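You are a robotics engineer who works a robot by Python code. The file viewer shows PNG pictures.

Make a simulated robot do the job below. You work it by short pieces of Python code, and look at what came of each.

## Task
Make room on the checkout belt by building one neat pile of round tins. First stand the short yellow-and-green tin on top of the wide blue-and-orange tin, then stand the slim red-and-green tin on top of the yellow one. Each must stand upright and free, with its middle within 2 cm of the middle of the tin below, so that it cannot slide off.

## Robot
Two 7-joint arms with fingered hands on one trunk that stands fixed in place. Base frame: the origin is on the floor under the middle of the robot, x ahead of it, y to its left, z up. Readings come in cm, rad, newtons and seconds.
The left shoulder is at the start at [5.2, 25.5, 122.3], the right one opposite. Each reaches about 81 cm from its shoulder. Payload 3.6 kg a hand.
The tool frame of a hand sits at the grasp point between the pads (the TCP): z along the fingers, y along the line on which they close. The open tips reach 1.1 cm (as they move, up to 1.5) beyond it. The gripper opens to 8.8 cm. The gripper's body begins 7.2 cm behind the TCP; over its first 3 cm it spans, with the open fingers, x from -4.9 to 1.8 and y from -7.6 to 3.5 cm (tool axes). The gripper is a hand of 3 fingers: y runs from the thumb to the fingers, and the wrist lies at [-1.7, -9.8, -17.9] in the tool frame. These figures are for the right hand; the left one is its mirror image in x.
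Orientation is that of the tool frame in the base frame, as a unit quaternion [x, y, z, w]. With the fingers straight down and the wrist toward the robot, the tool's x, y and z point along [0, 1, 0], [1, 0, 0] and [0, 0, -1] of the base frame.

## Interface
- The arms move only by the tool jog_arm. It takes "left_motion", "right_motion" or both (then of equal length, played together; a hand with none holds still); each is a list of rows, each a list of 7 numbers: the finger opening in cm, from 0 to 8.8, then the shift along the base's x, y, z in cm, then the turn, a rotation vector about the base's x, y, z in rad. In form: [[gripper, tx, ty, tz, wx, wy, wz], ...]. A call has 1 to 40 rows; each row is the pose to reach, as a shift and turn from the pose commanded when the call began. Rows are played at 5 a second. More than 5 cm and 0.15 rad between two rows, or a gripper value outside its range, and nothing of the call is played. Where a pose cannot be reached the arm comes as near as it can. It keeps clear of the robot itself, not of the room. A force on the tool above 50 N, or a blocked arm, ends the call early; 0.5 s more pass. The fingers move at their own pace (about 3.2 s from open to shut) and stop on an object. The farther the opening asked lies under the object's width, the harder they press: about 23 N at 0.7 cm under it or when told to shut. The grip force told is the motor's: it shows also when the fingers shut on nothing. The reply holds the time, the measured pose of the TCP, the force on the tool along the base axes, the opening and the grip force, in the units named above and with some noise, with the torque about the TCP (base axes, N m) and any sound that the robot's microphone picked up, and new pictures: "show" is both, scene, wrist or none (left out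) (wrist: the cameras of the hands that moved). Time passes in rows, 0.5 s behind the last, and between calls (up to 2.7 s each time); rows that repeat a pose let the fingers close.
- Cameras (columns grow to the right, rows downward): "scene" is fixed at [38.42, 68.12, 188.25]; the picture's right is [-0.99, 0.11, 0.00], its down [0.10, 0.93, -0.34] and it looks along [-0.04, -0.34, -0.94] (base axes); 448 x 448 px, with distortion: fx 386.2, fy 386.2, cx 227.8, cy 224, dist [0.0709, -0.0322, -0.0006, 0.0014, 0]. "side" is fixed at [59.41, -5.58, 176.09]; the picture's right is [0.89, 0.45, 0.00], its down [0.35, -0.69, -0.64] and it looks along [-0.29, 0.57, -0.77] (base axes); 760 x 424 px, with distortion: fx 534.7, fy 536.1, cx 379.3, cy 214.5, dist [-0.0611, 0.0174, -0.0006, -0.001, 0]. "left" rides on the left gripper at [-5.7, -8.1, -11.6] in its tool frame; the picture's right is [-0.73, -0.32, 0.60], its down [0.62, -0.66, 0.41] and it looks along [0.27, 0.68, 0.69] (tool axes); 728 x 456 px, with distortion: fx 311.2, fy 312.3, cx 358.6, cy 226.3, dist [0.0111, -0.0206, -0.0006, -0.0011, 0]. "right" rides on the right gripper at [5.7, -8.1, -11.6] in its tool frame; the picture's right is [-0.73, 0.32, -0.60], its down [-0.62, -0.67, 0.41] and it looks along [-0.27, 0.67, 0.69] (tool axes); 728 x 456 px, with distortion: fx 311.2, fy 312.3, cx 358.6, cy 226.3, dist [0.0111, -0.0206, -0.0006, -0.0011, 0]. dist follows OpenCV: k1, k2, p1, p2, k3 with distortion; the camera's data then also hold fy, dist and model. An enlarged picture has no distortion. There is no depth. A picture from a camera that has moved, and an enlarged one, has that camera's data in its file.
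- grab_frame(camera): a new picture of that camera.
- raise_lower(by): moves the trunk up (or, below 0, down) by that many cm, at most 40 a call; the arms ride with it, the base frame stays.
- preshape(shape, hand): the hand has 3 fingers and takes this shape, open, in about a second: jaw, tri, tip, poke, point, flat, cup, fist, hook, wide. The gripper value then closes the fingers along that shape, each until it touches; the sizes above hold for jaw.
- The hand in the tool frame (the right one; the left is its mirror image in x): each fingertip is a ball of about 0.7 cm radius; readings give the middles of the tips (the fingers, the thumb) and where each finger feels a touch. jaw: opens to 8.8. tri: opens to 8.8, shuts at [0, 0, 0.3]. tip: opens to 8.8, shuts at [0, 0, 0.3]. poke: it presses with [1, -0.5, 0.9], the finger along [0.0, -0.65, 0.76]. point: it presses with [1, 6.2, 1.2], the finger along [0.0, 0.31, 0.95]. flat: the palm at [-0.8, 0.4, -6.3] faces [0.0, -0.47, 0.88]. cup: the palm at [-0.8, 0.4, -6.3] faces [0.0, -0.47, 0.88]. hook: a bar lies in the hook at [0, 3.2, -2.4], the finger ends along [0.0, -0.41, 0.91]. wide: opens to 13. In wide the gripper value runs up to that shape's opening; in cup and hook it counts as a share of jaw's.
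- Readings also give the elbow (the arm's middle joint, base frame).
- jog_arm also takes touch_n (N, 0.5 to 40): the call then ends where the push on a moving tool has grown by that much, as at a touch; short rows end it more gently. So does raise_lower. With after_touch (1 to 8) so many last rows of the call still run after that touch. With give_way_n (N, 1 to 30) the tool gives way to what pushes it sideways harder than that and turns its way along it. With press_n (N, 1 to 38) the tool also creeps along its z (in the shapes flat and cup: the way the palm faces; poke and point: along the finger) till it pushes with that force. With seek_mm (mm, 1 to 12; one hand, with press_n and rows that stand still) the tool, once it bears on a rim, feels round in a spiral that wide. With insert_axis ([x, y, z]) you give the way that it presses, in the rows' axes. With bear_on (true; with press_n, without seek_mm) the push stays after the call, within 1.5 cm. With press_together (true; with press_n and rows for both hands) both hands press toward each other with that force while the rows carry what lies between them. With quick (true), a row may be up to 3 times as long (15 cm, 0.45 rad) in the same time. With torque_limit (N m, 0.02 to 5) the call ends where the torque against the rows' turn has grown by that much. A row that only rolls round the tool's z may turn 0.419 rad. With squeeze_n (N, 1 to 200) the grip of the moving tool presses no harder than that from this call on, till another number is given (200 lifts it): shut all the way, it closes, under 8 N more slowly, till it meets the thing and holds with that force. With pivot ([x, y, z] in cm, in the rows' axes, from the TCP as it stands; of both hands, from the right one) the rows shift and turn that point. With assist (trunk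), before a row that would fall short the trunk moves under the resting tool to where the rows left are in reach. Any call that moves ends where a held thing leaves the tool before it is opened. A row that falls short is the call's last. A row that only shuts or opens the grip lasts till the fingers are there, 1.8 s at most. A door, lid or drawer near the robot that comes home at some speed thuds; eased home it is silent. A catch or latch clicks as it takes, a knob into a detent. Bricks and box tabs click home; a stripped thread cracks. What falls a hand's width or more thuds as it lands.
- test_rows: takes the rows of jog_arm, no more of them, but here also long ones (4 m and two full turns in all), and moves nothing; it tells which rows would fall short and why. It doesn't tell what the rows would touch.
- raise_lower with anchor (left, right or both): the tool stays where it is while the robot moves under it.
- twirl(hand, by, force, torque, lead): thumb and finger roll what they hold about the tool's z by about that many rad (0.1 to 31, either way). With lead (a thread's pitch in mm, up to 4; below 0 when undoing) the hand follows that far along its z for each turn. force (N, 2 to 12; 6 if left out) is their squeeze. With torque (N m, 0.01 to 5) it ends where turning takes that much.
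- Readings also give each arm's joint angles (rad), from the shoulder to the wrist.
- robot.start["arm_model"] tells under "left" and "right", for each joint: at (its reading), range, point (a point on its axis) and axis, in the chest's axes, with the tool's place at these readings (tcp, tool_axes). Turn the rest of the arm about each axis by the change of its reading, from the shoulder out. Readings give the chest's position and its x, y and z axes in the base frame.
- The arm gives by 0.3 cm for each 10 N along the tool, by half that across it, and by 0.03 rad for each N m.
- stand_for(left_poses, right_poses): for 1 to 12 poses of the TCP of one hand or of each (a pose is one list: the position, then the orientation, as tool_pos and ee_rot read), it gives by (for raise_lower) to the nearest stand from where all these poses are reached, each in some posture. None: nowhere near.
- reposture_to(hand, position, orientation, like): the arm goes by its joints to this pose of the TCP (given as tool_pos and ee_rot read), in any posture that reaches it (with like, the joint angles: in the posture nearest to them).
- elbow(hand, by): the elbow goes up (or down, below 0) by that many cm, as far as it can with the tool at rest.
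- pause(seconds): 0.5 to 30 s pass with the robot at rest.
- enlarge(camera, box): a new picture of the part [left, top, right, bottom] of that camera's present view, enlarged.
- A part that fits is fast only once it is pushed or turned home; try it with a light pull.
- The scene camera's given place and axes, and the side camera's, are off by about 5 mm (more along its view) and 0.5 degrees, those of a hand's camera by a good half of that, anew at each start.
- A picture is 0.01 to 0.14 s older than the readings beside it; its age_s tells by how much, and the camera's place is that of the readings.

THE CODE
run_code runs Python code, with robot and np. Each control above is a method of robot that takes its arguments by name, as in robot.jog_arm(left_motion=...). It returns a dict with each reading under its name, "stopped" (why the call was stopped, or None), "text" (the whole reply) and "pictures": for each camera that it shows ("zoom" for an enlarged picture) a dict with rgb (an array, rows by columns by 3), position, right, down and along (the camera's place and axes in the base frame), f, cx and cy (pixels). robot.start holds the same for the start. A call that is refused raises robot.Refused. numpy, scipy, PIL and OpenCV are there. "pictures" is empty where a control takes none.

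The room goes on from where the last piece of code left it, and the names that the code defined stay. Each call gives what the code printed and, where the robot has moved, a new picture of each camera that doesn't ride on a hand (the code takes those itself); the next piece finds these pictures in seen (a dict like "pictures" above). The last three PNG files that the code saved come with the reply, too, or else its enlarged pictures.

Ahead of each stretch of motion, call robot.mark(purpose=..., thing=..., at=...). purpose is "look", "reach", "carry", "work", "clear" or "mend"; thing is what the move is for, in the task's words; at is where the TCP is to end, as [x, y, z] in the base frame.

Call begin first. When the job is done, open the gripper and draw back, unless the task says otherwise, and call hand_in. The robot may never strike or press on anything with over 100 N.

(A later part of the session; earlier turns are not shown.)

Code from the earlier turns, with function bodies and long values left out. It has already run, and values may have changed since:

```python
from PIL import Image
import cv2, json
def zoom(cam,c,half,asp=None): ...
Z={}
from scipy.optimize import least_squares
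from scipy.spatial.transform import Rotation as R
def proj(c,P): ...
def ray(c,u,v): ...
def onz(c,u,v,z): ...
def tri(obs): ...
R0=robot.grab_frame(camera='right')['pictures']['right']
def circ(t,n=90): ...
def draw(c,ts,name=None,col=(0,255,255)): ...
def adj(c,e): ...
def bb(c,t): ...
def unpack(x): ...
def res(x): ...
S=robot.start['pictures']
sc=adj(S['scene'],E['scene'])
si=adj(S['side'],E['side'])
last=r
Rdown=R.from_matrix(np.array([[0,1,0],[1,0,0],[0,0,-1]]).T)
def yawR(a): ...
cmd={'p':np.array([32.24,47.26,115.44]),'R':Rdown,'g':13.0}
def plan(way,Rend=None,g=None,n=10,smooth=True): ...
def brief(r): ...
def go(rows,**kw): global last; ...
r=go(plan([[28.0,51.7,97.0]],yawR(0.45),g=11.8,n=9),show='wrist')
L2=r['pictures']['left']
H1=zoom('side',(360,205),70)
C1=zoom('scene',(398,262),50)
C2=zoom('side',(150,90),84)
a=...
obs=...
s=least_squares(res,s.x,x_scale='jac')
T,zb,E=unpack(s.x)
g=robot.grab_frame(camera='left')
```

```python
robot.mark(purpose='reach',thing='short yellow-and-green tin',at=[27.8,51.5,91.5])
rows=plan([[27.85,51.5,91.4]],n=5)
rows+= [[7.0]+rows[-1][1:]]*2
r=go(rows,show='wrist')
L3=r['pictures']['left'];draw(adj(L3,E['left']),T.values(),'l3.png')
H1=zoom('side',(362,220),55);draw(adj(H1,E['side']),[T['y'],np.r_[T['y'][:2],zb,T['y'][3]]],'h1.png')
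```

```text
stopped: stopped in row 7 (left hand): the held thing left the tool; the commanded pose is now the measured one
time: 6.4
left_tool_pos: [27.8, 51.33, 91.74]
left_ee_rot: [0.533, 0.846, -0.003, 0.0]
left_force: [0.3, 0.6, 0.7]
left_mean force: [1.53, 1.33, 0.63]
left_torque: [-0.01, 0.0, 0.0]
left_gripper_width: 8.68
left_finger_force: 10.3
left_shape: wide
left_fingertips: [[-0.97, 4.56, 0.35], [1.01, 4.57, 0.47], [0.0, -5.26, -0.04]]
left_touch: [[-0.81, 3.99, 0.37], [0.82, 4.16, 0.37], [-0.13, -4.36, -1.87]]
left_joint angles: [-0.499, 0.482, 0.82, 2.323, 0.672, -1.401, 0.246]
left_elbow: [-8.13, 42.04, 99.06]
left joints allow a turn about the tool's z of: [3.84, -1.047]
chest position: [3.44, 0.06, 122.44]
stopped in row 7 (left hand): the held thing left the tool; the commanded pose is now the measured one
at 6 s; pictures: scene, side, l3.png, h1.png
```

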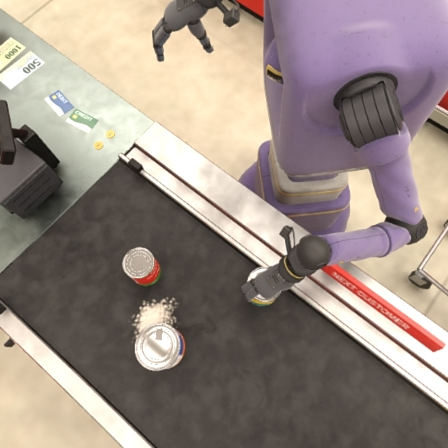

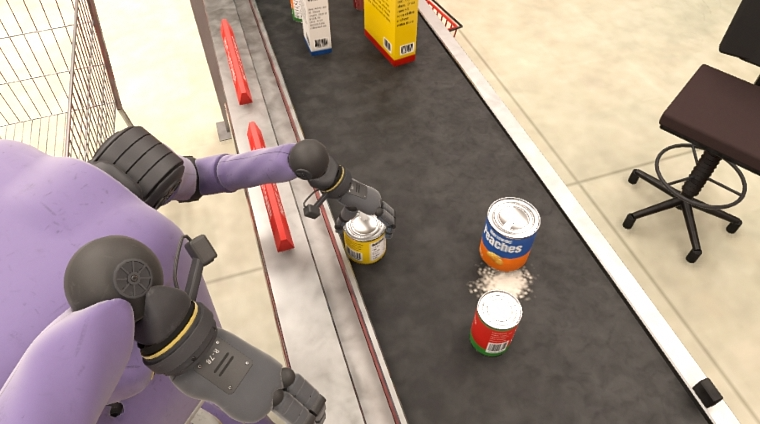

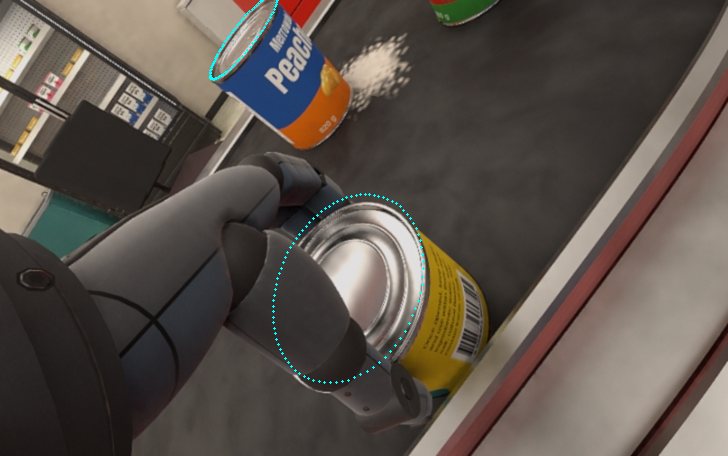

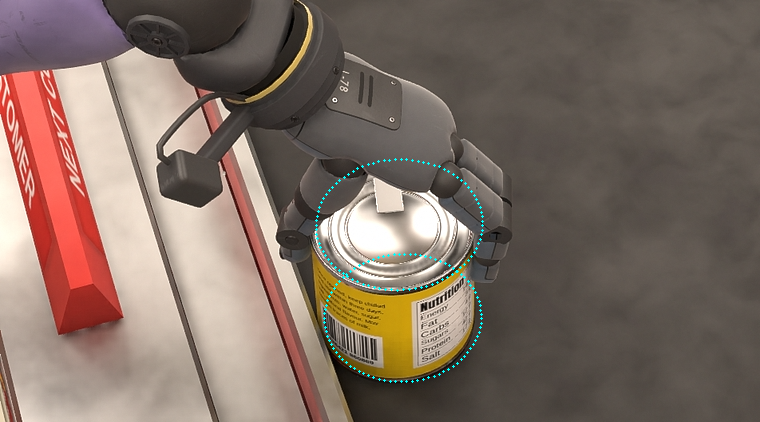

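```python
Z['y_si3']=zoom('side',(367,235),44);Z['y_l3']=zoom('left',(400,300),115);Z['y_sc3']=zoom('scene',(263,288),38)
for k in ['y_si3','y_l3','y_sc3']:Image.fromarray(Z[k]['rgb']).save(k+'.png')
print(Z['y_l3']['position'],L3['position'])
```

```text
[ 22.99  42.8  103.43] [ 22.99  42.8  103.43]
at 6 s; pictures: y_si3.png, y_l3.png, y_sc3.png
```

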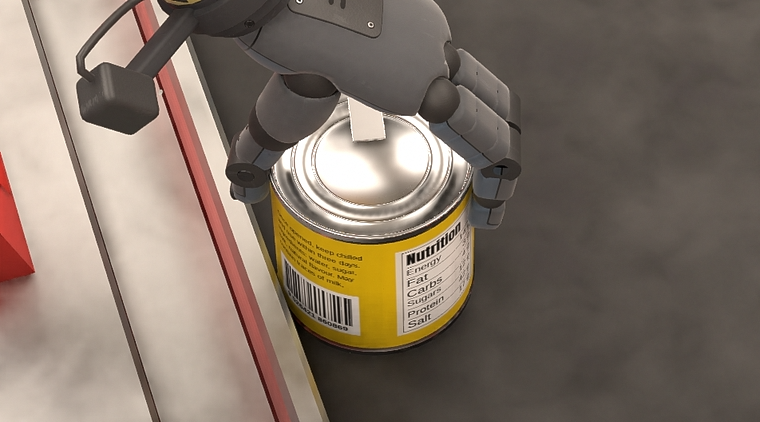

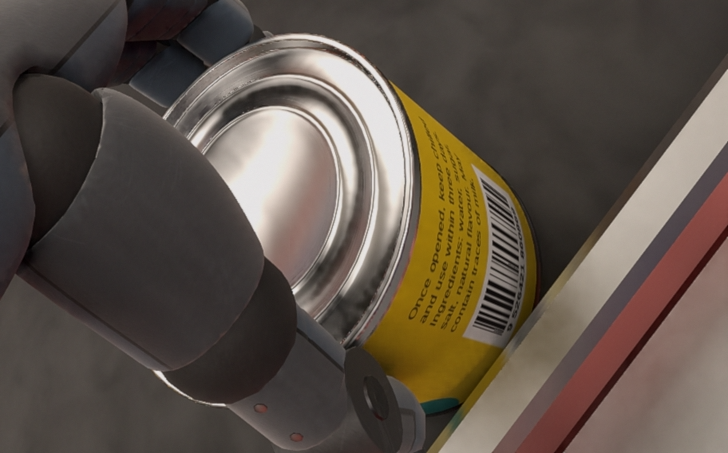

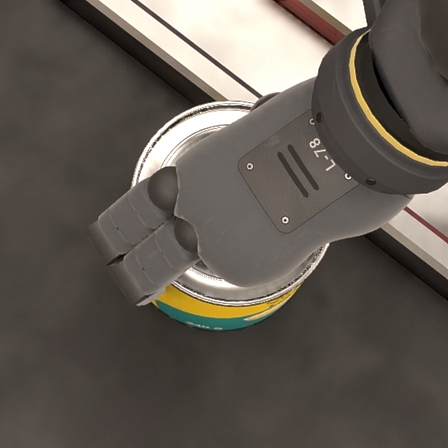

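```python
robot.mark(purpose='carry',thing='short yellow-and-green tin',at=[53.8,63.0,103.2])
rows=[[7.0,0,0,0,0,0,0]]+plan([cmd['p']+[0.2,0.15,2.5]],n=4)
r=go(rows,show='wrist')
Z['y_si4']=zoom('side',(367,235),44);Z['y_l4']=zoom('left',(400,300),115)
for k in ['y_si4','y_l4']:Image.fromarray(Z[k]['rgb']).save(k+'.png')
```

```text
stopped: None
time: 7.9
left_tool_pos: [28.04, 51.59, 94.2]
left_ee_rot: [0.533, 0.846, -0.003, -0.003]
left_force: [-0.2, -0.7, -3.7]
left_torque: [-0.03, 0.01, 0.02]
left_gripper_width: 7.62
left_finger_force: 18.0
left_shape: wide
left_fingertips: [[-1.06, 4.78, 0.26], [1.07, 4.76, 0.3], [-0.03, -4.97, 0.13]]
left_touch: [[-0.73, 4.32, 0.35], [0.78, 4.4, 0.35], [-0.2, -4.04, -1.76]]
left_joint angles: [-0.482, 0.531, 0.866, 2.353, 0.719, -1.478, 0.278]
left_elbow: [-7.13, 43.17, 99.47]
left joints allow a turn about the tool's z of: [3.84, -0.873]
chest position: [3.46, 0.08, 122.44]
at 8 s; pictures: scene, side, y_si4.png, y_l4.png
```

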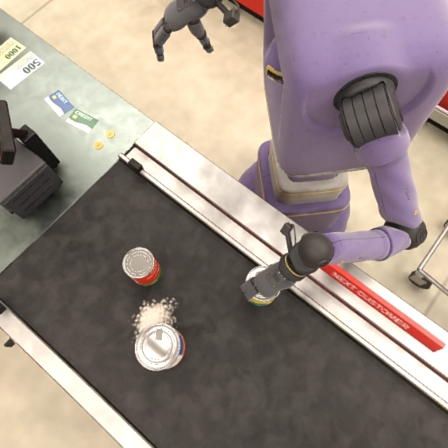

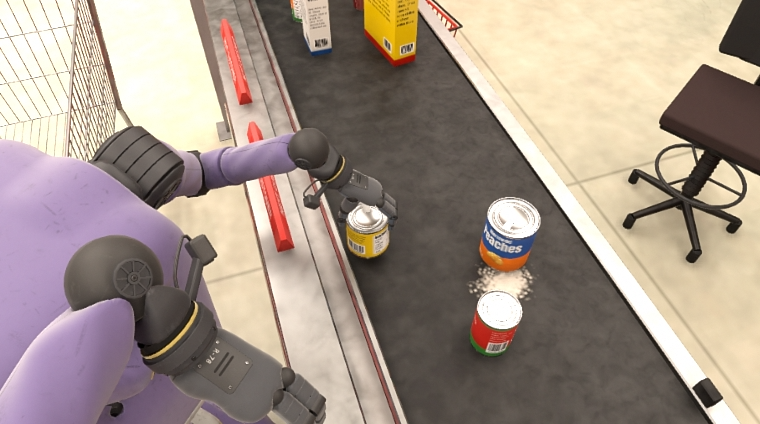

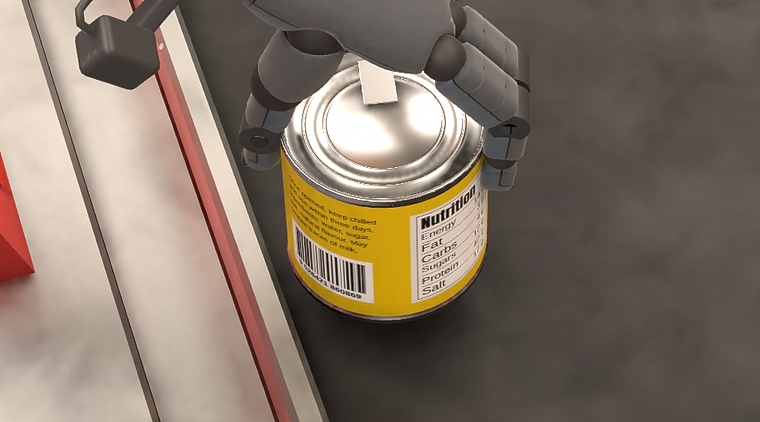

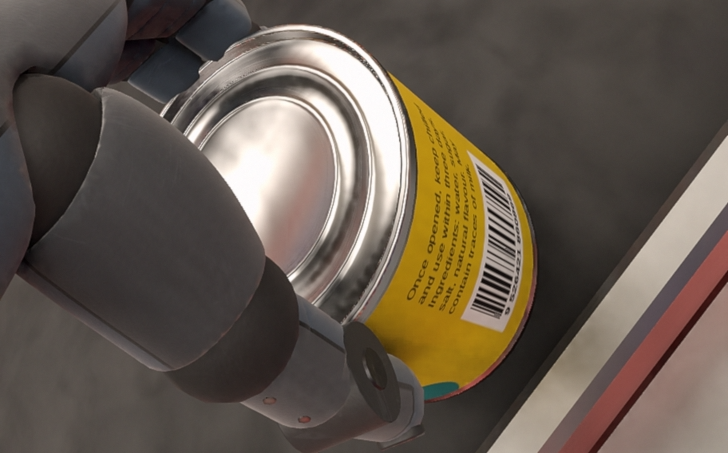

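```python
def ring(x,h,rad,n=720):
    a=np.linspace(0,2*np.pi,n,endpoint=False)
    return x[:3]+R.from_rotvec([x[3],x[4],0]).apply(np.c_[rad*np.cos(a),rad*np.sin(a),np.full(n,-h)])
def sdist(poly,pts):
    out=[]
    for q in pts:
        i=np.argmin(np.linalg.norm(poly-q,axis=1));tv=poly[(i+1)%len(poly)]-poly[i-1];tv/=np.linalg.norm(tv)
        d=np.array(q)-poly[i];out.append(d[0]*tv[1]-d[1]*tv[0])
    return out
def fitcyl(views,x0,h,rad):
    def f(x):
        r=[]
        for c,top,bot in views:
            r+=sdist(proj(c,ring(x,0,rad)),top)+sdist(proj(c,ring(x,h,rad)),bot)
        return np.array(r)
    s=least_squares(f,np.r_[x0,0,0],x_scale=[1,1,1,.1,.1],loss='soft_l1',f_scale=2,diff_step=None)
    x=s.x;print('top',x[:3],'bottom',ring(x,h,rad).mean(0),'tilt',x[3:],'res',s.fun.round(1));return x
hy=T['y'][2]-zb;hr=T['r'][2]-zb;print(hy,hr)
x=fitcyl([(adj(Z['y_si4'],E['side']),[(283,150),(310,183),(384,201),(440,189),(478,157)],[(384,323),(310,300),(450,302),(290,268),(485,255)]),
(adj(Z['y_l4'],E['left']),[(300,25),(250,35),(350,43),(390,85),(410,160),(402,235),(360,308),(170,104)],[(536,255),(520,335),(470,388),(520,195)])],[28,51.6,96],hy,T['y'][3])
print(cmd['p'],last['left_tool_pos'])
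```

```text
8.153358699380007 10.738240991690489
top [27.902 51.61  95.725] bottom [27.914 51.523 87.572] tilt [-0.011 -0.001] res [-3.  -4.4 -0.4 -0.9 -0.3 -2.2 -6.4  0.9 -3.8  1.3 -1.1 -1.6  3.   1.9
  0.3 -2.2  3.6  0.4  1.6  1.1  0.9 -0.4]
[28.   51.48 94.24] [28.04, 51.59, 94.2]
at 8 s; pictures: none, as the robot has not moved
```

```python
robot.mark(purpose='carry',thing='short yellow-and-green tin',at=[53.6,62.9,103.2])
rows=plan([[30,52.4,107.5],[53.6,62.9,108],[53.6,62.9,104.8]],n=15)
print(np.array(rows)[:,1:4]+cmd['p'])
r=go(rows,show='wrist')
L5=r['pictures']['left'];draw(adj(L5,E['left']),[T['b'],T['r']],'l5.png')
Z['y_si5']=zoom('side',(515,212),62);Z['y_l5']=zoom('left',(430,310),125)
for k in ['y_si5','y_l5']:Image.fromarray(Z[k]['rgb']).save(k+'.png')
```

```text
[[ 28.063  51.509  94.656]
 [ 28.248  51.594  95.885]
 [ 28.548  51.732  97.873]
 [ 28.949  51.917 100.534]
 [ 29.999  52.39  103.547]
 [ 32.585  53.546 105.843]
 [ 35.986  55.062 107.106]
 [ 39.633  56.686 107.649]
 [ 43.233  58.288 107.774]
 [ 46.598  59.785 107.768]
 [ 49.575  61.109 107.639]
 [ 52.021  62.198 107.323]
 [ 53.6    62.9   106.467]
 [ 53.6    62.9   105.221]
 [ 53.6    62.9   104.8  ]]
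stopped: stopped in row 8 (left hand): the held thing left the tool; the commanded pose is now the measured one
time: 9.9
left_tool_pos: [36.13, 55.3, 107.15]
left_ee_rot: [0.532, 0.847, -0.003, -0.002]
left_force: [0.1, -0.3, 0.1]
left_torque: [0.01, -0.01, -0.04]
left_gripper_width: 6.96
left_finger_force: 0.1
left_shape: wide
left_fingertips: [[-1.13, 4.16, 0.42], [1.08, 4.23, 0.37], [0.05, -4.36, 0.18]]
left_joint angles: [-0.192, 1.03, 0.826, 2.119, 0.96, -1.679, 0.468]
left_elbow: [3.31, 53.05, 108.15]
left joints allow a turn about the tool's z of: [1.745, -2.967]
chest position: [3.46, 0.08, 122.44]
heard: thud
stopped in row 8 (left hand): the held thing left the tool; the commanded pose is now the measured one
at 10 s; pictures: scene, side, l5.png, y_si5.png, y_l5.png
```

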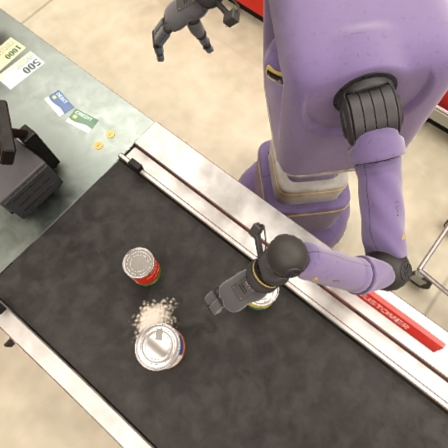

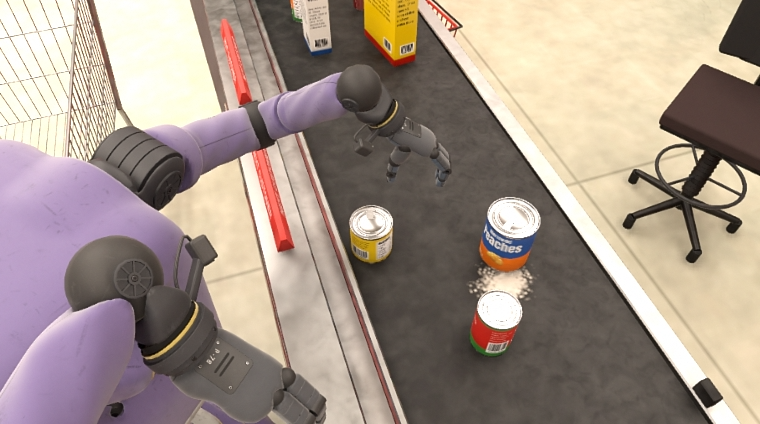

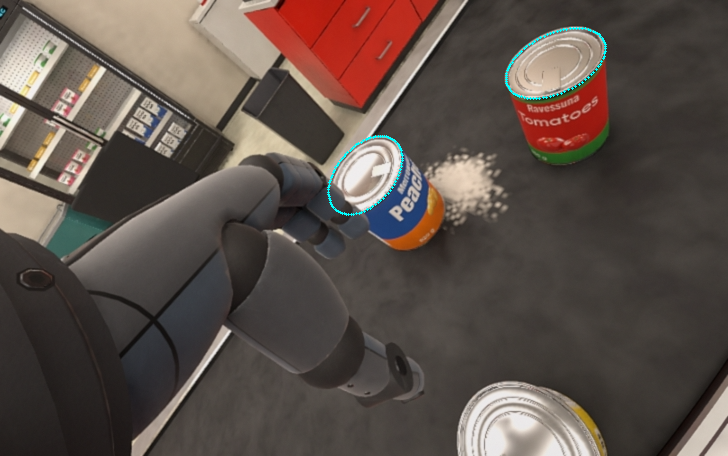

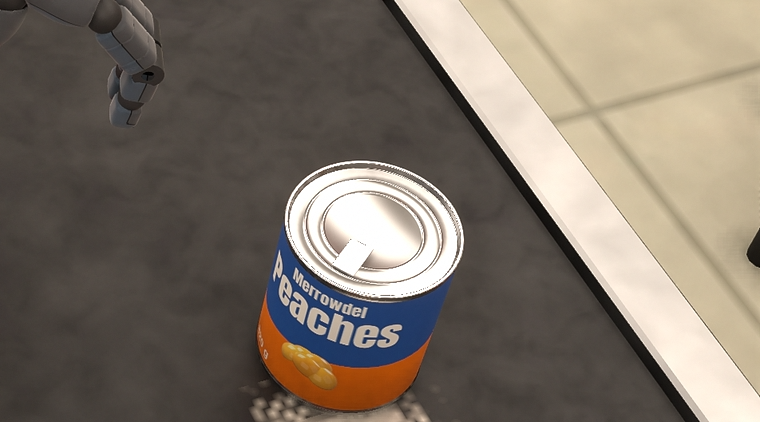

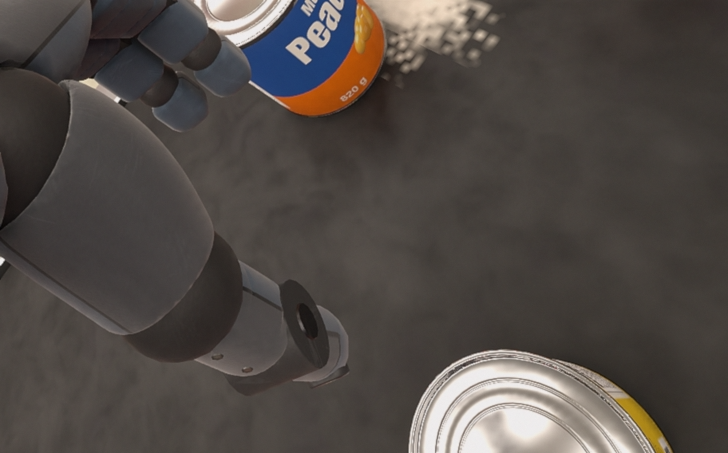

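```python
Z['y_si6']=zoom('side',(367,235),44);Z['y_sc6']=zoom('scene',(263,288),38);Z['y_l6']=zoom('left',(530,396),60)
a=np.zeros((448+453,448+760,3),np.uint8);a[:422,:760]=Z['y_si6']['rgb'];a[:448,760:]=Z['y_sc6']['rgb'];a[448:,:728]=Z['y_l6']['rgb']
Image.fromarray(a).save('y6.png')
H6=zoom('side',(415,155),38);HL6=zoom('left',(320,285),140)
pl=np.array(last['left_tool_pos']);Rl=R.from_quat(last['left_ee_rot']);tips=pl+Rl.apply(last['left_fingertips'])
for c,cam,n in((H6,'side','h6.png'),(HL6,'left','hl6.png')):
    im=c['rgb'].copy();ca=adj(c,E[cam])
    for p,(u,v) in zip(tips,proj(ca,tips)):cv2.circle(im,(int(u),int(v)),int(.75*c['f']/((p-ca['position'])@ca['along'])),(0,255,255),1)
    Image.fromarray(im).save(n)
```

```text
at 10 s; pictures: y6.png, h6.png, hl6.png
```

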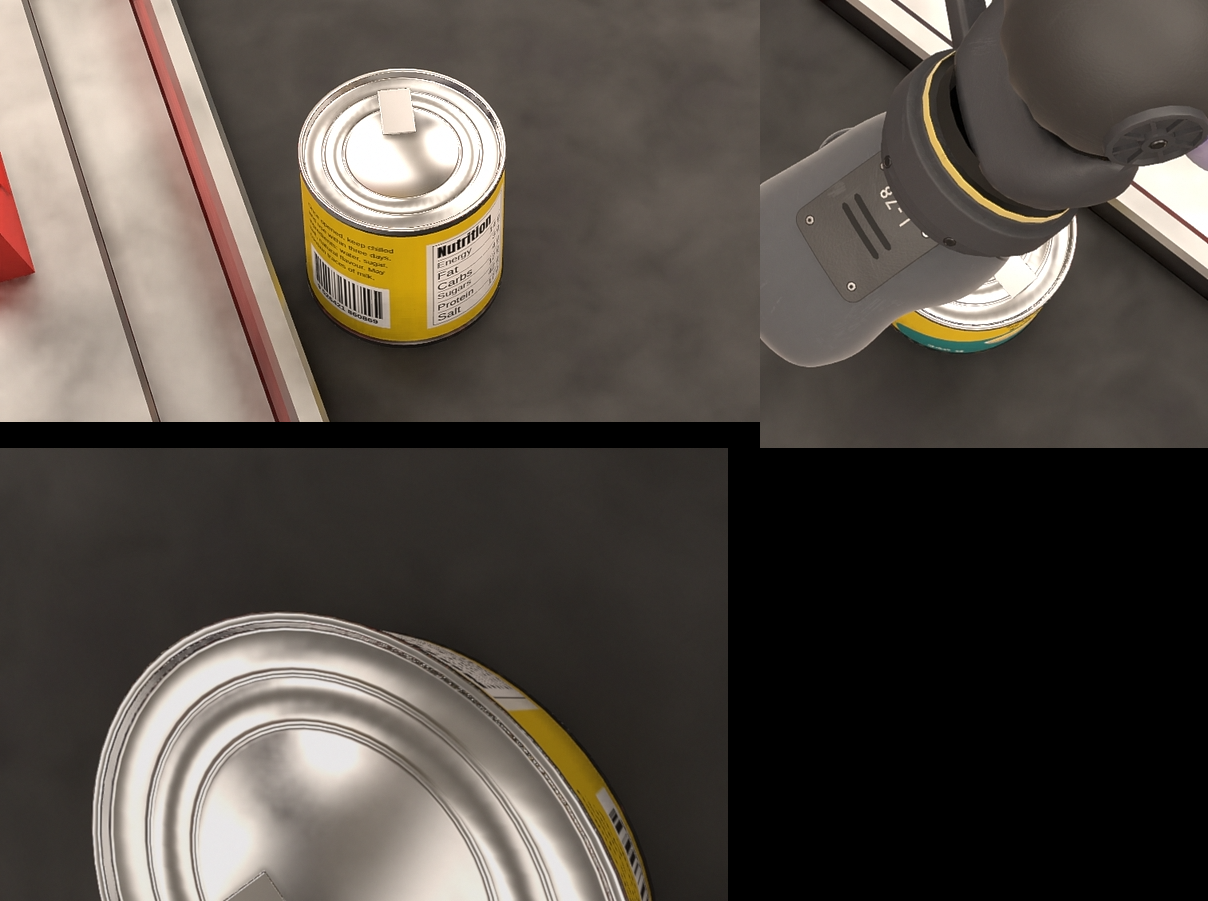

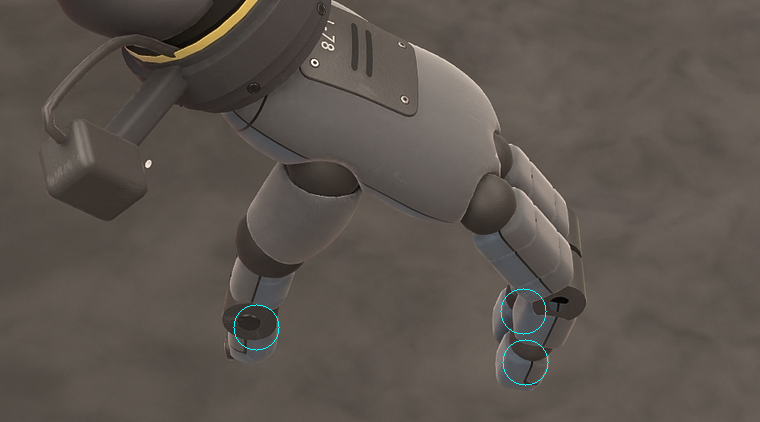

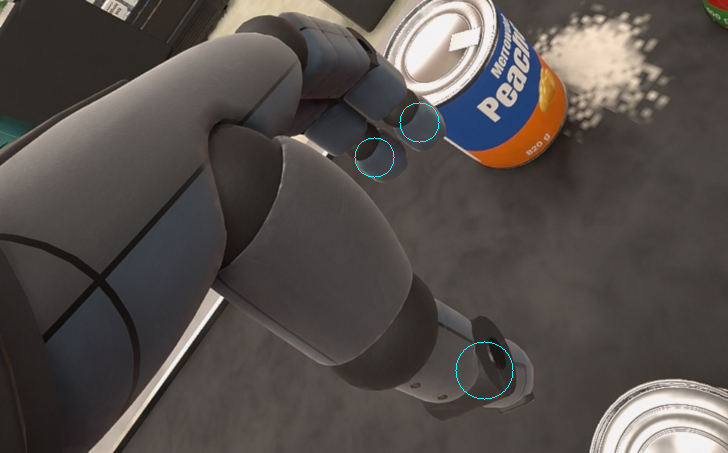

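```python
def fitup(ob,x0,z,rad,zb_=None,freez=False):
    def f(x):
        r=[]
        for k,cam,o in ob:
            c=adj(Z[k],E[cam])
            for w in o:
                tt=np.r_[x[:2],(z if w=='t' else zb_)+(x[2] if freez else 0),rad]
                r+=[(a-b) for a,b in zip(bb(c,tt),o[w]) if b is not None]
        return np.r_[r,x[2]*1e-3]
    s=least_squares(f,np.r_[x0,0]);print(s.x,s.fun.round(1));return s.x
xy=fitup([('y_si6','side',dict(t=(298,506,68,231),b=(None,None,None,346))),('y_sc6','scene',dict(t=(None,317,None,330),b=(None,None,None,354))),('y_l6','left',dict(t=(93,None,164,None)))],[28,52],T['y'][2],T['y'][3],zb)
Y=np.r_[xy[:2],T['y'][2:]]
def joints(cs,cl,pp,qq,pairs):
    for n,a,b in pairs:
        p,e=tri([(adj(cs,E['side']),*a),(adj(cl,E['left']),*b)]);print(n,R.from_quat(qq).inv().apply(p-pp),round(e[0],2))
joints(H6,HL6,pl,last['left_ee_rot'],[('cmc',(322,172),(225,195)),('mcp',(269,243),(380,335)),('ip',(251,312),(468,370)),('tip',(251,342),(503,372)),('fpip',(560,293),(345,60)),('fdip',(532,342),(408,108)),('ftip',(520,370),(424,130))])
print()
joints(Z['y_si4'],Z['y_l4'],np.array([28.04,51.59,94.2]),[0.533,0.846,-0.003,-0.003],[('mcp',(279,92),(230,337)),('ip',(262,132),(340,385)),('tip',(262,153),(388,398))])
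print()
joints(Z['y_si3'],Z['y_l3'],np.array([27.8,51.33,91.74]),[0.533,0.846,-0.003,0],[('mcp',(270,128),(230,337)),('ip',(247,168),(340,412)),('tip',(249,187),(388,422))])
```

```text
[28.418 52.03   0.   ] [ 0.1 -0.2  1.1  0.7  0.6 -2.2 -2.5 -1.1 -2.7  1.4  0. ]
cmc [-0.937 -2.614 -7.791] 0.14
mcp [-0.139 -4.056 -3.874] 0.04
ip [-0.073 -4.51  -0.757] 0.08
tip [-0.27  -4.531  0.49 ] 0.01
fpip [-1.208  4.93  -3.064] 0.16
fdip [-1.251  4.226 -0.545] 0.1
ftip [-1.06   4.036  0.771] 0.05

mcp [-0.218 -4.245 -3.717] 0.22
ip [-0.397 -5.004 -1.241] 0.13
tip [-0.385 -5.135  0.301] 0.02

mcp [-0.412 -4.38  -4.155] 0.13
ip [-0.294 -5.412 -1.424] 0.16
tip [-0.189 -5.488  0.181] 0.03
at 10 s; pictures: none, as the robot has not moved
```

```python
D1=zoom('scene',(318,265),38);D2=zoom('side',(295,235),38);D3=zoom('scene',(410,330),38);D4=zoom('side',(255,125),38)
Image.fromarray(np.hstack([D1['rgb'][:422],D2['rgb'][:422]])).save('d1.png')
Image.fromarray(np.hstack([D3['rgb'][:422],D4['rgb'][:422]])).save('d2.png')
sc=adj(S['scene'],E['scene']);si=adj(S['side'],E['side'])
print('cartons',[onz(si,u,v,zb) for u,v in [(312,54),(332,52),(392,67),(416,60)]])
for z in (86.5,87,87.5,88):
    a=[onz(adj(Z['y_sc'],E['scene']),u,v,z) for u,v in [(138,42),(447,272)]]
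    b=[onz(adj(L2,E['left']),u,v,z) for u,v in [(500,385),(600,262),(700,135)]]
    c=[onz(adj(R0,E['right']),u,v,z) for u,v in [(50,244),(200,238)]]
    print(z,np.array(a)[:,:2].tolist(),[round(p[0]+p[1],1) for p in a+b+c])
```

```text
cartons [array([-18.43 , 105.714,  85.367]), array([-13.668, 109.125,  85.367]), array([  5.282, 110.156,  85.367]), array([ 10.013, 116.245,  85.367])]
86.5 [[29.887107242487303, 42.257527214461206], [17.66819241212267, 54.09652513393838]] [np.float64(72.1), np.float64(71.8), np.float64(72.5), np.float64(72.1), np.float64(71.6), np.float64(72.4), np.float64(72.2)]
87 [[29.92840958938091, 42.385165774821886], [17.76988893295004, 54.16564732770866]] [np.float64(72.3), np.float64(71.9), np.float64(72.4), np.float64(72.0), np.float64(71.5), np.float64(72.1), np.float64(71.9)]
87.5 [[29.969711936274514, 42.51280433518255], [17.87158545377741, 54.234769521478945]] [np.float64(72.5), np.float64(72.1), np.float64(72.2), np.float64(71.9), np.float64(71.3), np.float64(71.8), np.float64(71.6)]
88 [[30.011014283168123, 42.64044289554323], [17.97328197460478, 54.30389171524923]] [np.float64(72.7), np.float64(72.3), np.float64(72.1), np.float64(71.7), np.float64(71.2), np.float64(71.5), np.float64(71.3)]
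at 10 s; pictures: d1.png, d2.png
```

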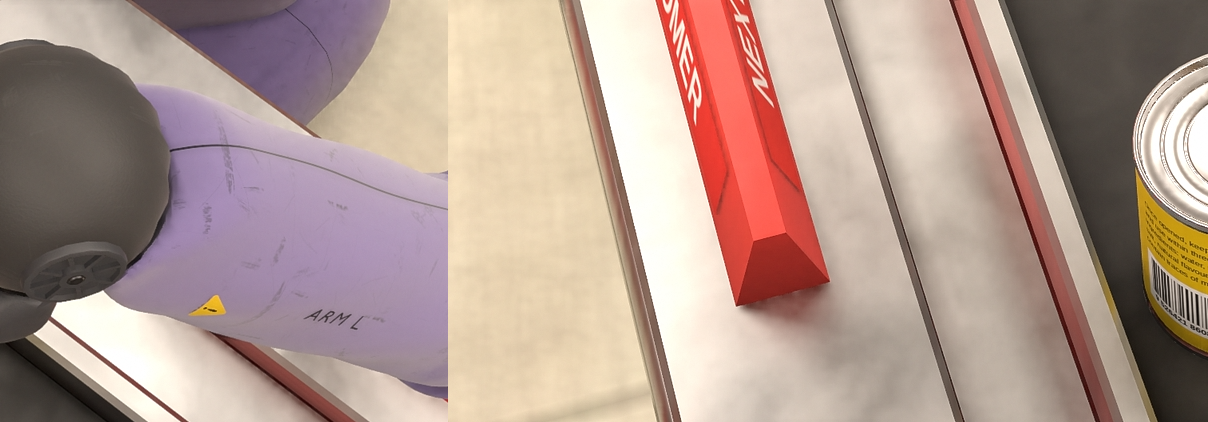

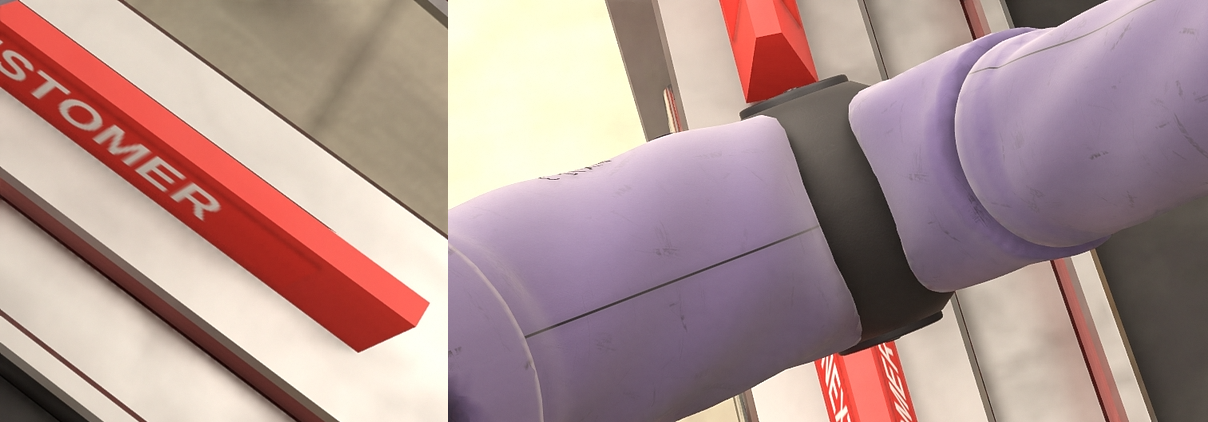

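```python
print('div top',tri([(adj(D2,E['side']),322,237),(sc,312,251)]),'div base',tri([(adj(D2,E['side']),382,282),(sc,306,258)]))
print('far top',tri([(adj(D3,E['scene']),423,315),(si,252,122)]))
AM=robot.start['arm_model']['left'];CA=np.array(robot.start['chest axes']).T;CP=np.array(robot.start['chest position'])
def fk(q):
    M=np.eye(3);t_=np.zeros(3);pts=[]
    for i in range(7):
        p=np.array(AM['point'][i]);pts.append(M@p+t_)
        Ri=R.from_rotvec(np.array(AM['axis'][i])*(q[i]-AM['at'][i])).as_matrix()
        t_=M@(p-Ri@p)+t_;M=M@Ri
    return CP+CA@(M@np.array(AM['tcp'])+t_),R.from_matrix(CA@M@np.array(AM['tool_axes']).T),CP+np.array(pts)@CA.T
lo,hi=np.array(AM['range']).T
def ik(p,Rt,q0):
    def f(q):
        a,b,_=fk(q);return np.r_[a-p,20*(b*Rt.inv()).as_rotvec(),0.3*(q-q0)]
    s=least_squares(f,np.clip(q0,lo+1e-4,hi-1e-4),bounds=(lo,hi));return s.x,np.linalg.norm(s.fun[:6])
def sideR(psi,phi):
    psi,phi=np.radians([psi,phi]);z=np.array([np.cos(psi)*np.cos(phi),np.sin(psi)*np.cos(phi),-np.sin(phi)]);y=np.array([-np.sin(psi),np.cos(psi),0])
    return R.from_matrix(np.c_[np.cross(y,z),y,z])
q0=np.array(last['left_joint angles']);print(fk(q0)[0],last['left_tool_pos'])
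B=T['b'];Rd=T['r']
for psi in (-70,-50,-30):
  for phi in (30,):
    Rt=sideR(psi,phi);zt=Rt.apply([0,0,1]);G=np.r_[Y[:2],90.3]
    W=[G-7*zt+[0,0,3],G,G+[0,0,14],np.r_[B[:2],104],np.r_[B[:2],101.7],np.r_[B[:2],101.7]-8*zt,np.r_[Rd[:2],92]-8*zt,np.r_[Rd[:2],92],np.r_[Rd[:2],114],np.r_[B[:2],114],np.r_[B[:2],111.5],np.r_[B[:2],111.5]-12*zt]
    w=(Rt*cmd['R'].inv()).as_rotvec();print('psi',psi,phi,'turn',np.linalg.norm(w))
    print(robot.test_rows(left_motion=[[12,*map(float,p-cmd['p']),*map(float,w)] for p in W])['text'])
    q=q0.copy();pp=cmd['p']
    for j,p in enumerate(W):
        for k in np.linspace(.2,1,5):
            q,e=ik(pp+(p-pp)*k,R.from_rotvec(w*(k if j==0 else 1))*cmd['R'],q)
        pp=p
        if j in(1,4,7,10):P=fk(q)[2];print(j,q.round(2),round(e,2),'elbow',P[3].round(1),'wrist',P[5].round(1))
```

```text
div top (array([13.242, 43.112, 89.364]), [np.float64(0.08610346356921403), np.float64(0.08610346356921468)]) div base (array([14.531, 44.113, 86.172]), [np.float64(0.06241329072449531), np.float64(0.062413290724487314)])
far top (array([-13.156,  69.512,  89.743]), [np.float64(0.0364919330999289), np.float64(0.03649193309993477)])
[ 35.982  55.03  107.472] [36.13, 55.3, 107.15]
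psi -70 30 turn 1.0515996320932042
left hand would fall short: row 4, 5, 6, 7, 12 (row 4: the arm is stretched; short by 0.5 cm and 0.0 rad; no clear posture reaches the last pose from here; with assist the robot looks for a place from which the rows are in reach)
left fingertips at the last pose, as now bent (base frame): [[54.3, 73.2, 118.1], [53.9, 74.2, 116.4], [46.0, 71.0, 117.4]]
1 [-0.13  0.35  1.13  1.57  1.52 -1.64 -0.13] 0.0 elbow [ 0.3 38.6 94.4] wrist [13.6 64.  97.8]
4 [ 1.13  0.91  0.36  0.19  1.24 -1.41 -0.4 ] 0.67 elbow [ 22.4  50.7 115.6] wrist [ 38.2  74.1 109.4]
7 [ 1.08  0.61  0.41  0.03  1.26 -1.26 -0.61] 5.03 elbow [ 27.7  44.1 111.2] wrist [47.1 59.9 96.7]
10 [ 1.52  0.97  0.18  0.03  1.09 -1.48 -0.33] 0.14 elbow [ 22.6  51.4 123. ] wrist [ 38.8  75.  119. ]
psi -50 30 turn 1.0735243223823339
every row is in reach
left fingertips at the last pose, as now bent (base frame): [[50.7, 72.8, 118.1], [50.0, 73.6, 116.4], [43.7, 67.9, 117.4]]
1 [-0.15  0.13  1.23  1.82  1.37 -1.44  0.04] 0.0 elbow [-0.8 32.1 92.4] wrist [10.4 58.3 97.8]
4 [ 0.56  0.72  0.66  1.05  1.18 -1.22  0.19] 0.0 elbow [ 17.4  47.2 103.5] wrist [ 35.5  69.1 109.2]
7 [ 0.34  0.24  0.53  1.51  0.87 -0.98  0.39] 0.0 elbow [15.3 34.3 94.1] wrist [39.4 49.4 99.5]
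10 [ 0.74  0.74  0.69  1.16  1.   -1.42  0.35] 0.0 elbow [ 20.3  47.8 106.6] wrist [ 35.5  69.1 119. ]
psi -30 30 turn 1.1915870195778966
every row is in reach
left fingertips at the last pose, as now bent (base frame): [[47.4, 71.3, 118.1], [46.6, 71.8, 116.4], [42.5, 64.3, 117.4]]
1 [-0.13 -0.09  1.25  2.05  1.15 -1.21  0.22] 0.0 elbow [-0.7 25.3 91.6] wrist [ 9.4 51.7 97.8]
4 [ 0.45  0.51  0.76  1.43  0.77 -1.08  0.58] 0.0 elbow [16.7 42.3 98.7] wrist [ 34.5  62.6 109.2]
7 [ 0.33  0.    0.58  1.71  0.38 -0.85  0.7 ] 0.0 elbow [15.1 27.  92.7] wrist [38.3 42.9 99.5]
10 [ 0.74  0.48  0.84  1.52  0.55 -1.4   0.58] 0.0 elbow [ 23.   41.7 102.5] wrist [ 34.5  62.6 119. ]
at 10 s; pictures: scene, side
```

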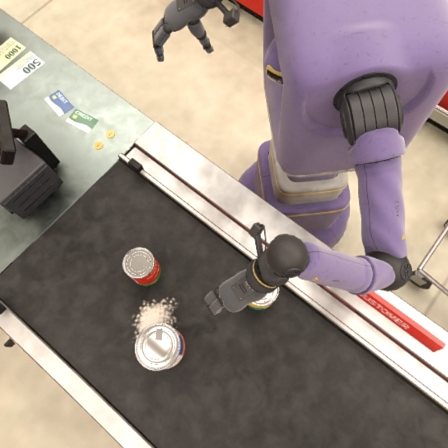

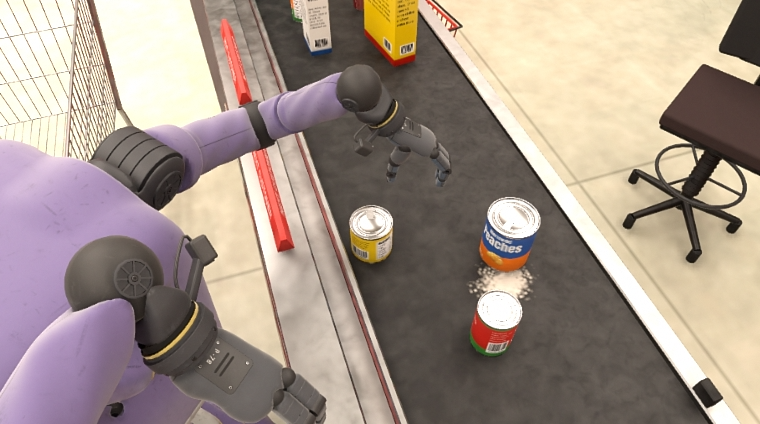

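```python
Rs=sideR(-48,33);zt=Rs.apply([0,0,1]);yt=Rs.apply([0,1,0])
G=np.r_[Y[:2],90.3]-0.15*zt+0.1*yt
robot.mark(purpose='mend',thing='short yellow-and-green tin',at=G.round(1).tolist())
pre=G-7*zt+[0,0,1.5]
rows=plan([pre+[0,0,6],pre],Rs,g=12.4,n=12)
r=go(rows,show='wrist')
L7=r['pictures']['left'];draw(adj(L7,E['left']),[Y,np.r_[Y[:2],zb,Y[3]],B,Rd],'l7.png')
q=np.array(r['left_joint angles'])
for k in np.linspace(.2,1,5):q,e=ik(pre+(G-pre)*k,Rs,q)
print(q,fk(q)[2])
```

```text
stopped: None
time: 12.5
left_tool_pos: [24.57, 56.64, 95.59]
left_ee_rot: [0.358, 0.802, -0.195, 0.436]
left_force: [0.1, 0.1, -0.9]
left_torque: [0.02, -0.02, 0.01]
left_gripper_width: 12.5
left_finger_force: 0.1
left_shape: wide
left_fingertips: [[-1.03, 6.98, -0.99], [0.97, 6.85, -0.9], [-0.03, -6.91, -1.12]]
left_joint angles: [-0.185, 0.258, 1.377, 1.859, 1.41, -1.567, 0.15]
left_elbow: [-2.06, 36.39, 93.79]
left joints allow a turn about the tool's z of: [2.618, -3.491]
chest position: [3.43, 0.05, 122.44]
[-0.125  0.107  1.243  1.875  1.287 -1.451  0.06 ] [[  5.185  18.55  122.368]
 [  5.188  25.35  122.378]
 [  3.265  26.347 113.267]
 [ -0.231  31.414  92.113]
 [  3.005  40.514  92.403]
 [ 10.489  57.479  98.722]
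 [ 15.412  56.952  96.337]]
at 13 s; pictures: scene, side, l7.png
```

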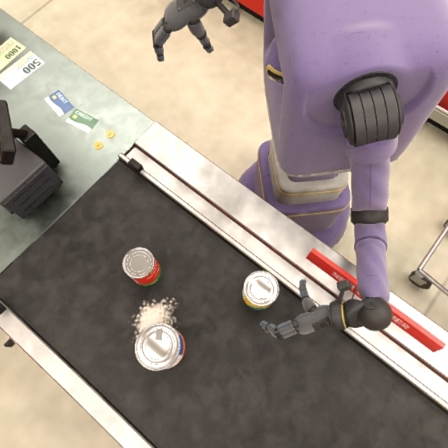

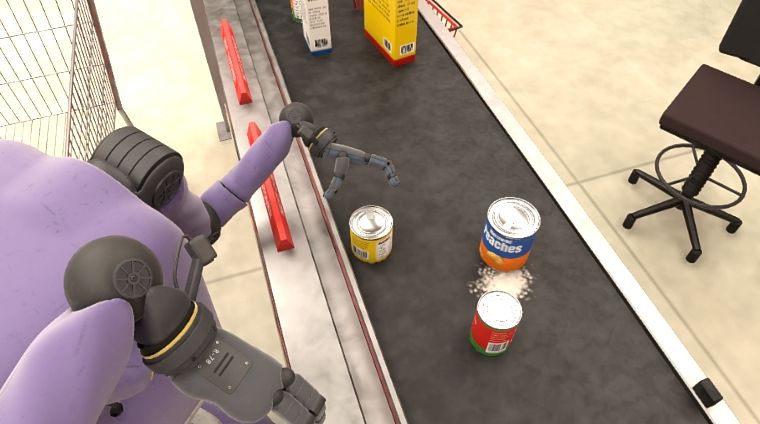

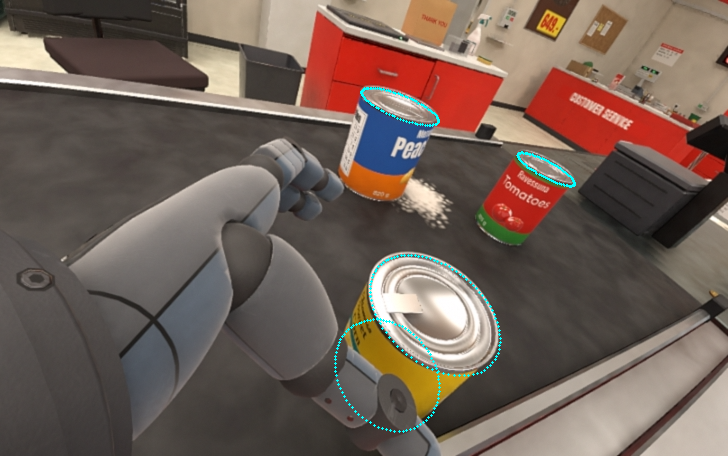

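```python
G[2]=90.5
robot.mark(purpose='mend',thing='short yellow-and-green tin',at=G.round(1).tolist())
rows=plan([G-3*zt,G],n=7)
r=go(rows,show='none')
if r['stopped'] is None:
    Z['y_si8a']=zoom('side',(367,235),44)
    r=go([[0,0,0,0,0,0,0]]*4,show='wrist')
Z['y_si8']=zoom('side',(367,235),44);Z['y_sc8']=zoom('scene',(270,295),45);Z['y_l8']=zoom('left',(400,260),130)
for k in ['y_si8','y_sc8','y_l8']:Image.fromarray(Z[k]['rgb']).save(k+'.png')
```

```text
stopped: None
time: 14.2
left_tool_pos: [28.47, 52.1, 90.36]
left_ee_rot: [0.359, 0.803, -0.196, 0.434]
left_force: [-1.2, -0.3, 0.0]
left_torque: [0.05, 0.02, -0.02]
left_gripper_width: 12.5
left_finger_force: 0.0
left_shape: wide
left_fingertips: [[-1.03, 6.98, -0.99], [0.97, 6.85, -0.9], [-0.03, -6.91, -1.12]]
left_joint angles: [-0.134, 0.106, 1.239, 1.892, 1.293, -1.452, 0.072]
left_elbow: [-0.53, 31.56, 91.88]
left joints allow a turn about the tool's z of: [2.967, -3.316]
chest position: [3.45, 0.03, 122.44]
stopped: None
time: 16.8
left_tool_pos: [28.42, 52.11, 90.4]
left_ee_rot: [0.359, 0.802, -0.194, 0.436]
left_force: [-1.2, -0.3, 0.0]
left_mean force: [0.22, 0.65, 0.09]
left_torque: [0.02, -0.12, 0.04]
left_gripper_width: 8.4
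left_finger_force: 22.9
left_shape: wide
left_fingertips: [[-1.0, 4.22, 0.38], [0.97, 4.22, 0.37], [-0.06, -5.23, 0.07]]
left_touch: [[-0.94, 3.81, 0.22], [0.86, 3.87, 0.46], [-0.25, -4.33, -1.93]]
left_joint angles: [-0.134, 0.105, 1.241, 1.89, 1.297, -1.45, 0.066]
left_elbow: [-0.53, 31.56, 91.88]
left joints allow a turn about the tool's z of: [2.967, -3.316]
chest position: [3.23, 0.17, 122.33]
at 17 s; pictures: scene, side, y_si8.png, y_sc8.png, y_l8.png
```

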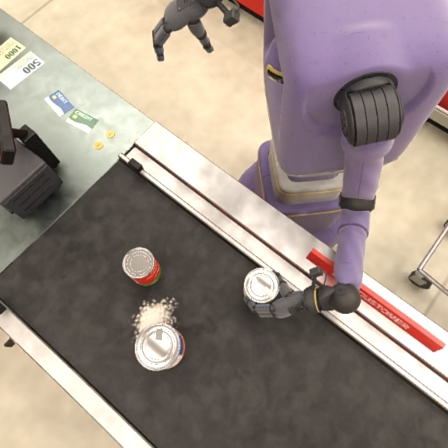

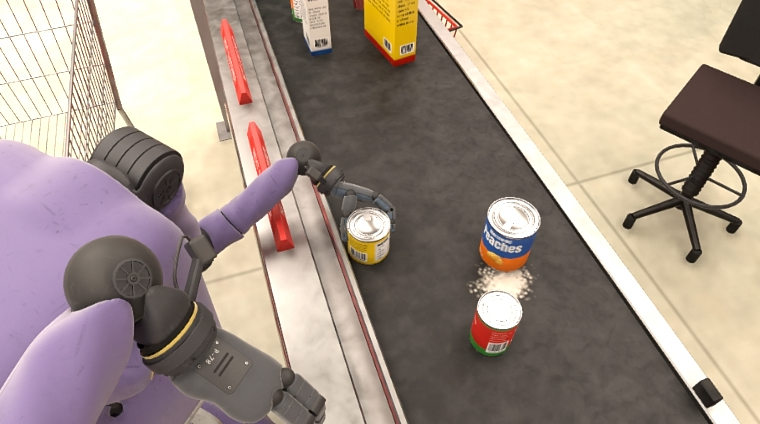

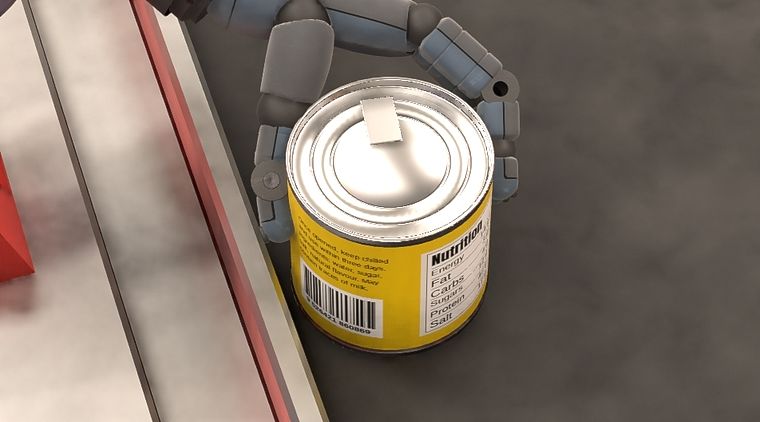

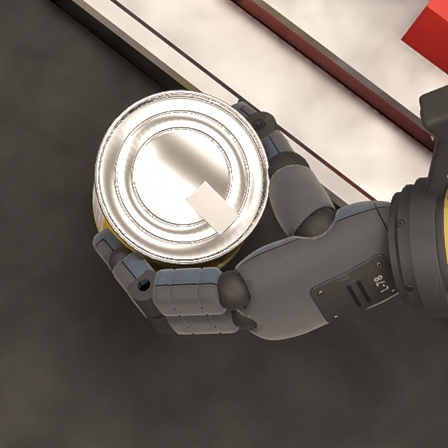

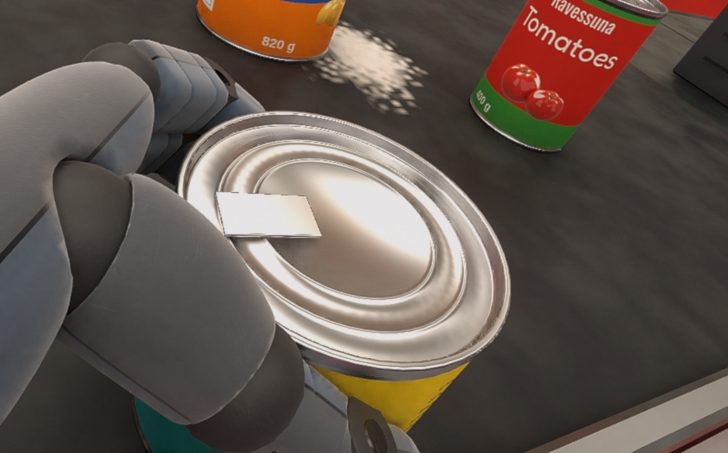

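```python
robot.mark(purpose='carry',thing='short yellow-and-green tin',at=[53.8,63.2,101.8])
zg=last['left_tool_pos'][2];pg8=np.array(last['left_tool_pos'])
r=go(plan([cmd['p']+[0.5,0.4,3.0]],n=7),show='wrist')
Z['y_si9']=zoom('side',(367,235),44);Z['y_sc9']=zoom('scene',(270,295),45);Z['y_l9']=zoom('left',(400,260),130)
for k in ['y_si9','y_sc9','y_l9']:Image.fromarray(Z[k]['rgb']).save(k+'.png')
```

```text
stopped: None
time: 18.7
left_tool_pos: [28.91, 52.53, 93.61]
left_ee_rot: [0.359, 0.802, -0.195, 0.435]
left_force: [0.1, -0.6, -3.8]
left_torque: [0.03, 0.0, 0.03]
left_gripper_width: 7.42
left_finger_force: 23.5
left_shape: wide
left_fingertips: [[-1.05, 4.34, 0.39], [1.08, 4.45, 0.37], [0.1, -5.23, 0.09]]
left_touch: [[-0.91, 4.01, 0.1], [0.95, 4.04, 0.41], [-0.18, -4.11, -1.88]]
left_joint angles: [-0.117, 0.148, 1.253, 1.948, 1.286, -1.496, 0.164]
left_elbow: [0.05, 32.64, 92.56]
left joints allow a turn about the tool's z of: [2.967, -3.316]
chest position: [3.27, 0.21, 122.34]
at 19 s; pictures: scene, side, y_si9.png, y_sc9.png, y_l9.png
```

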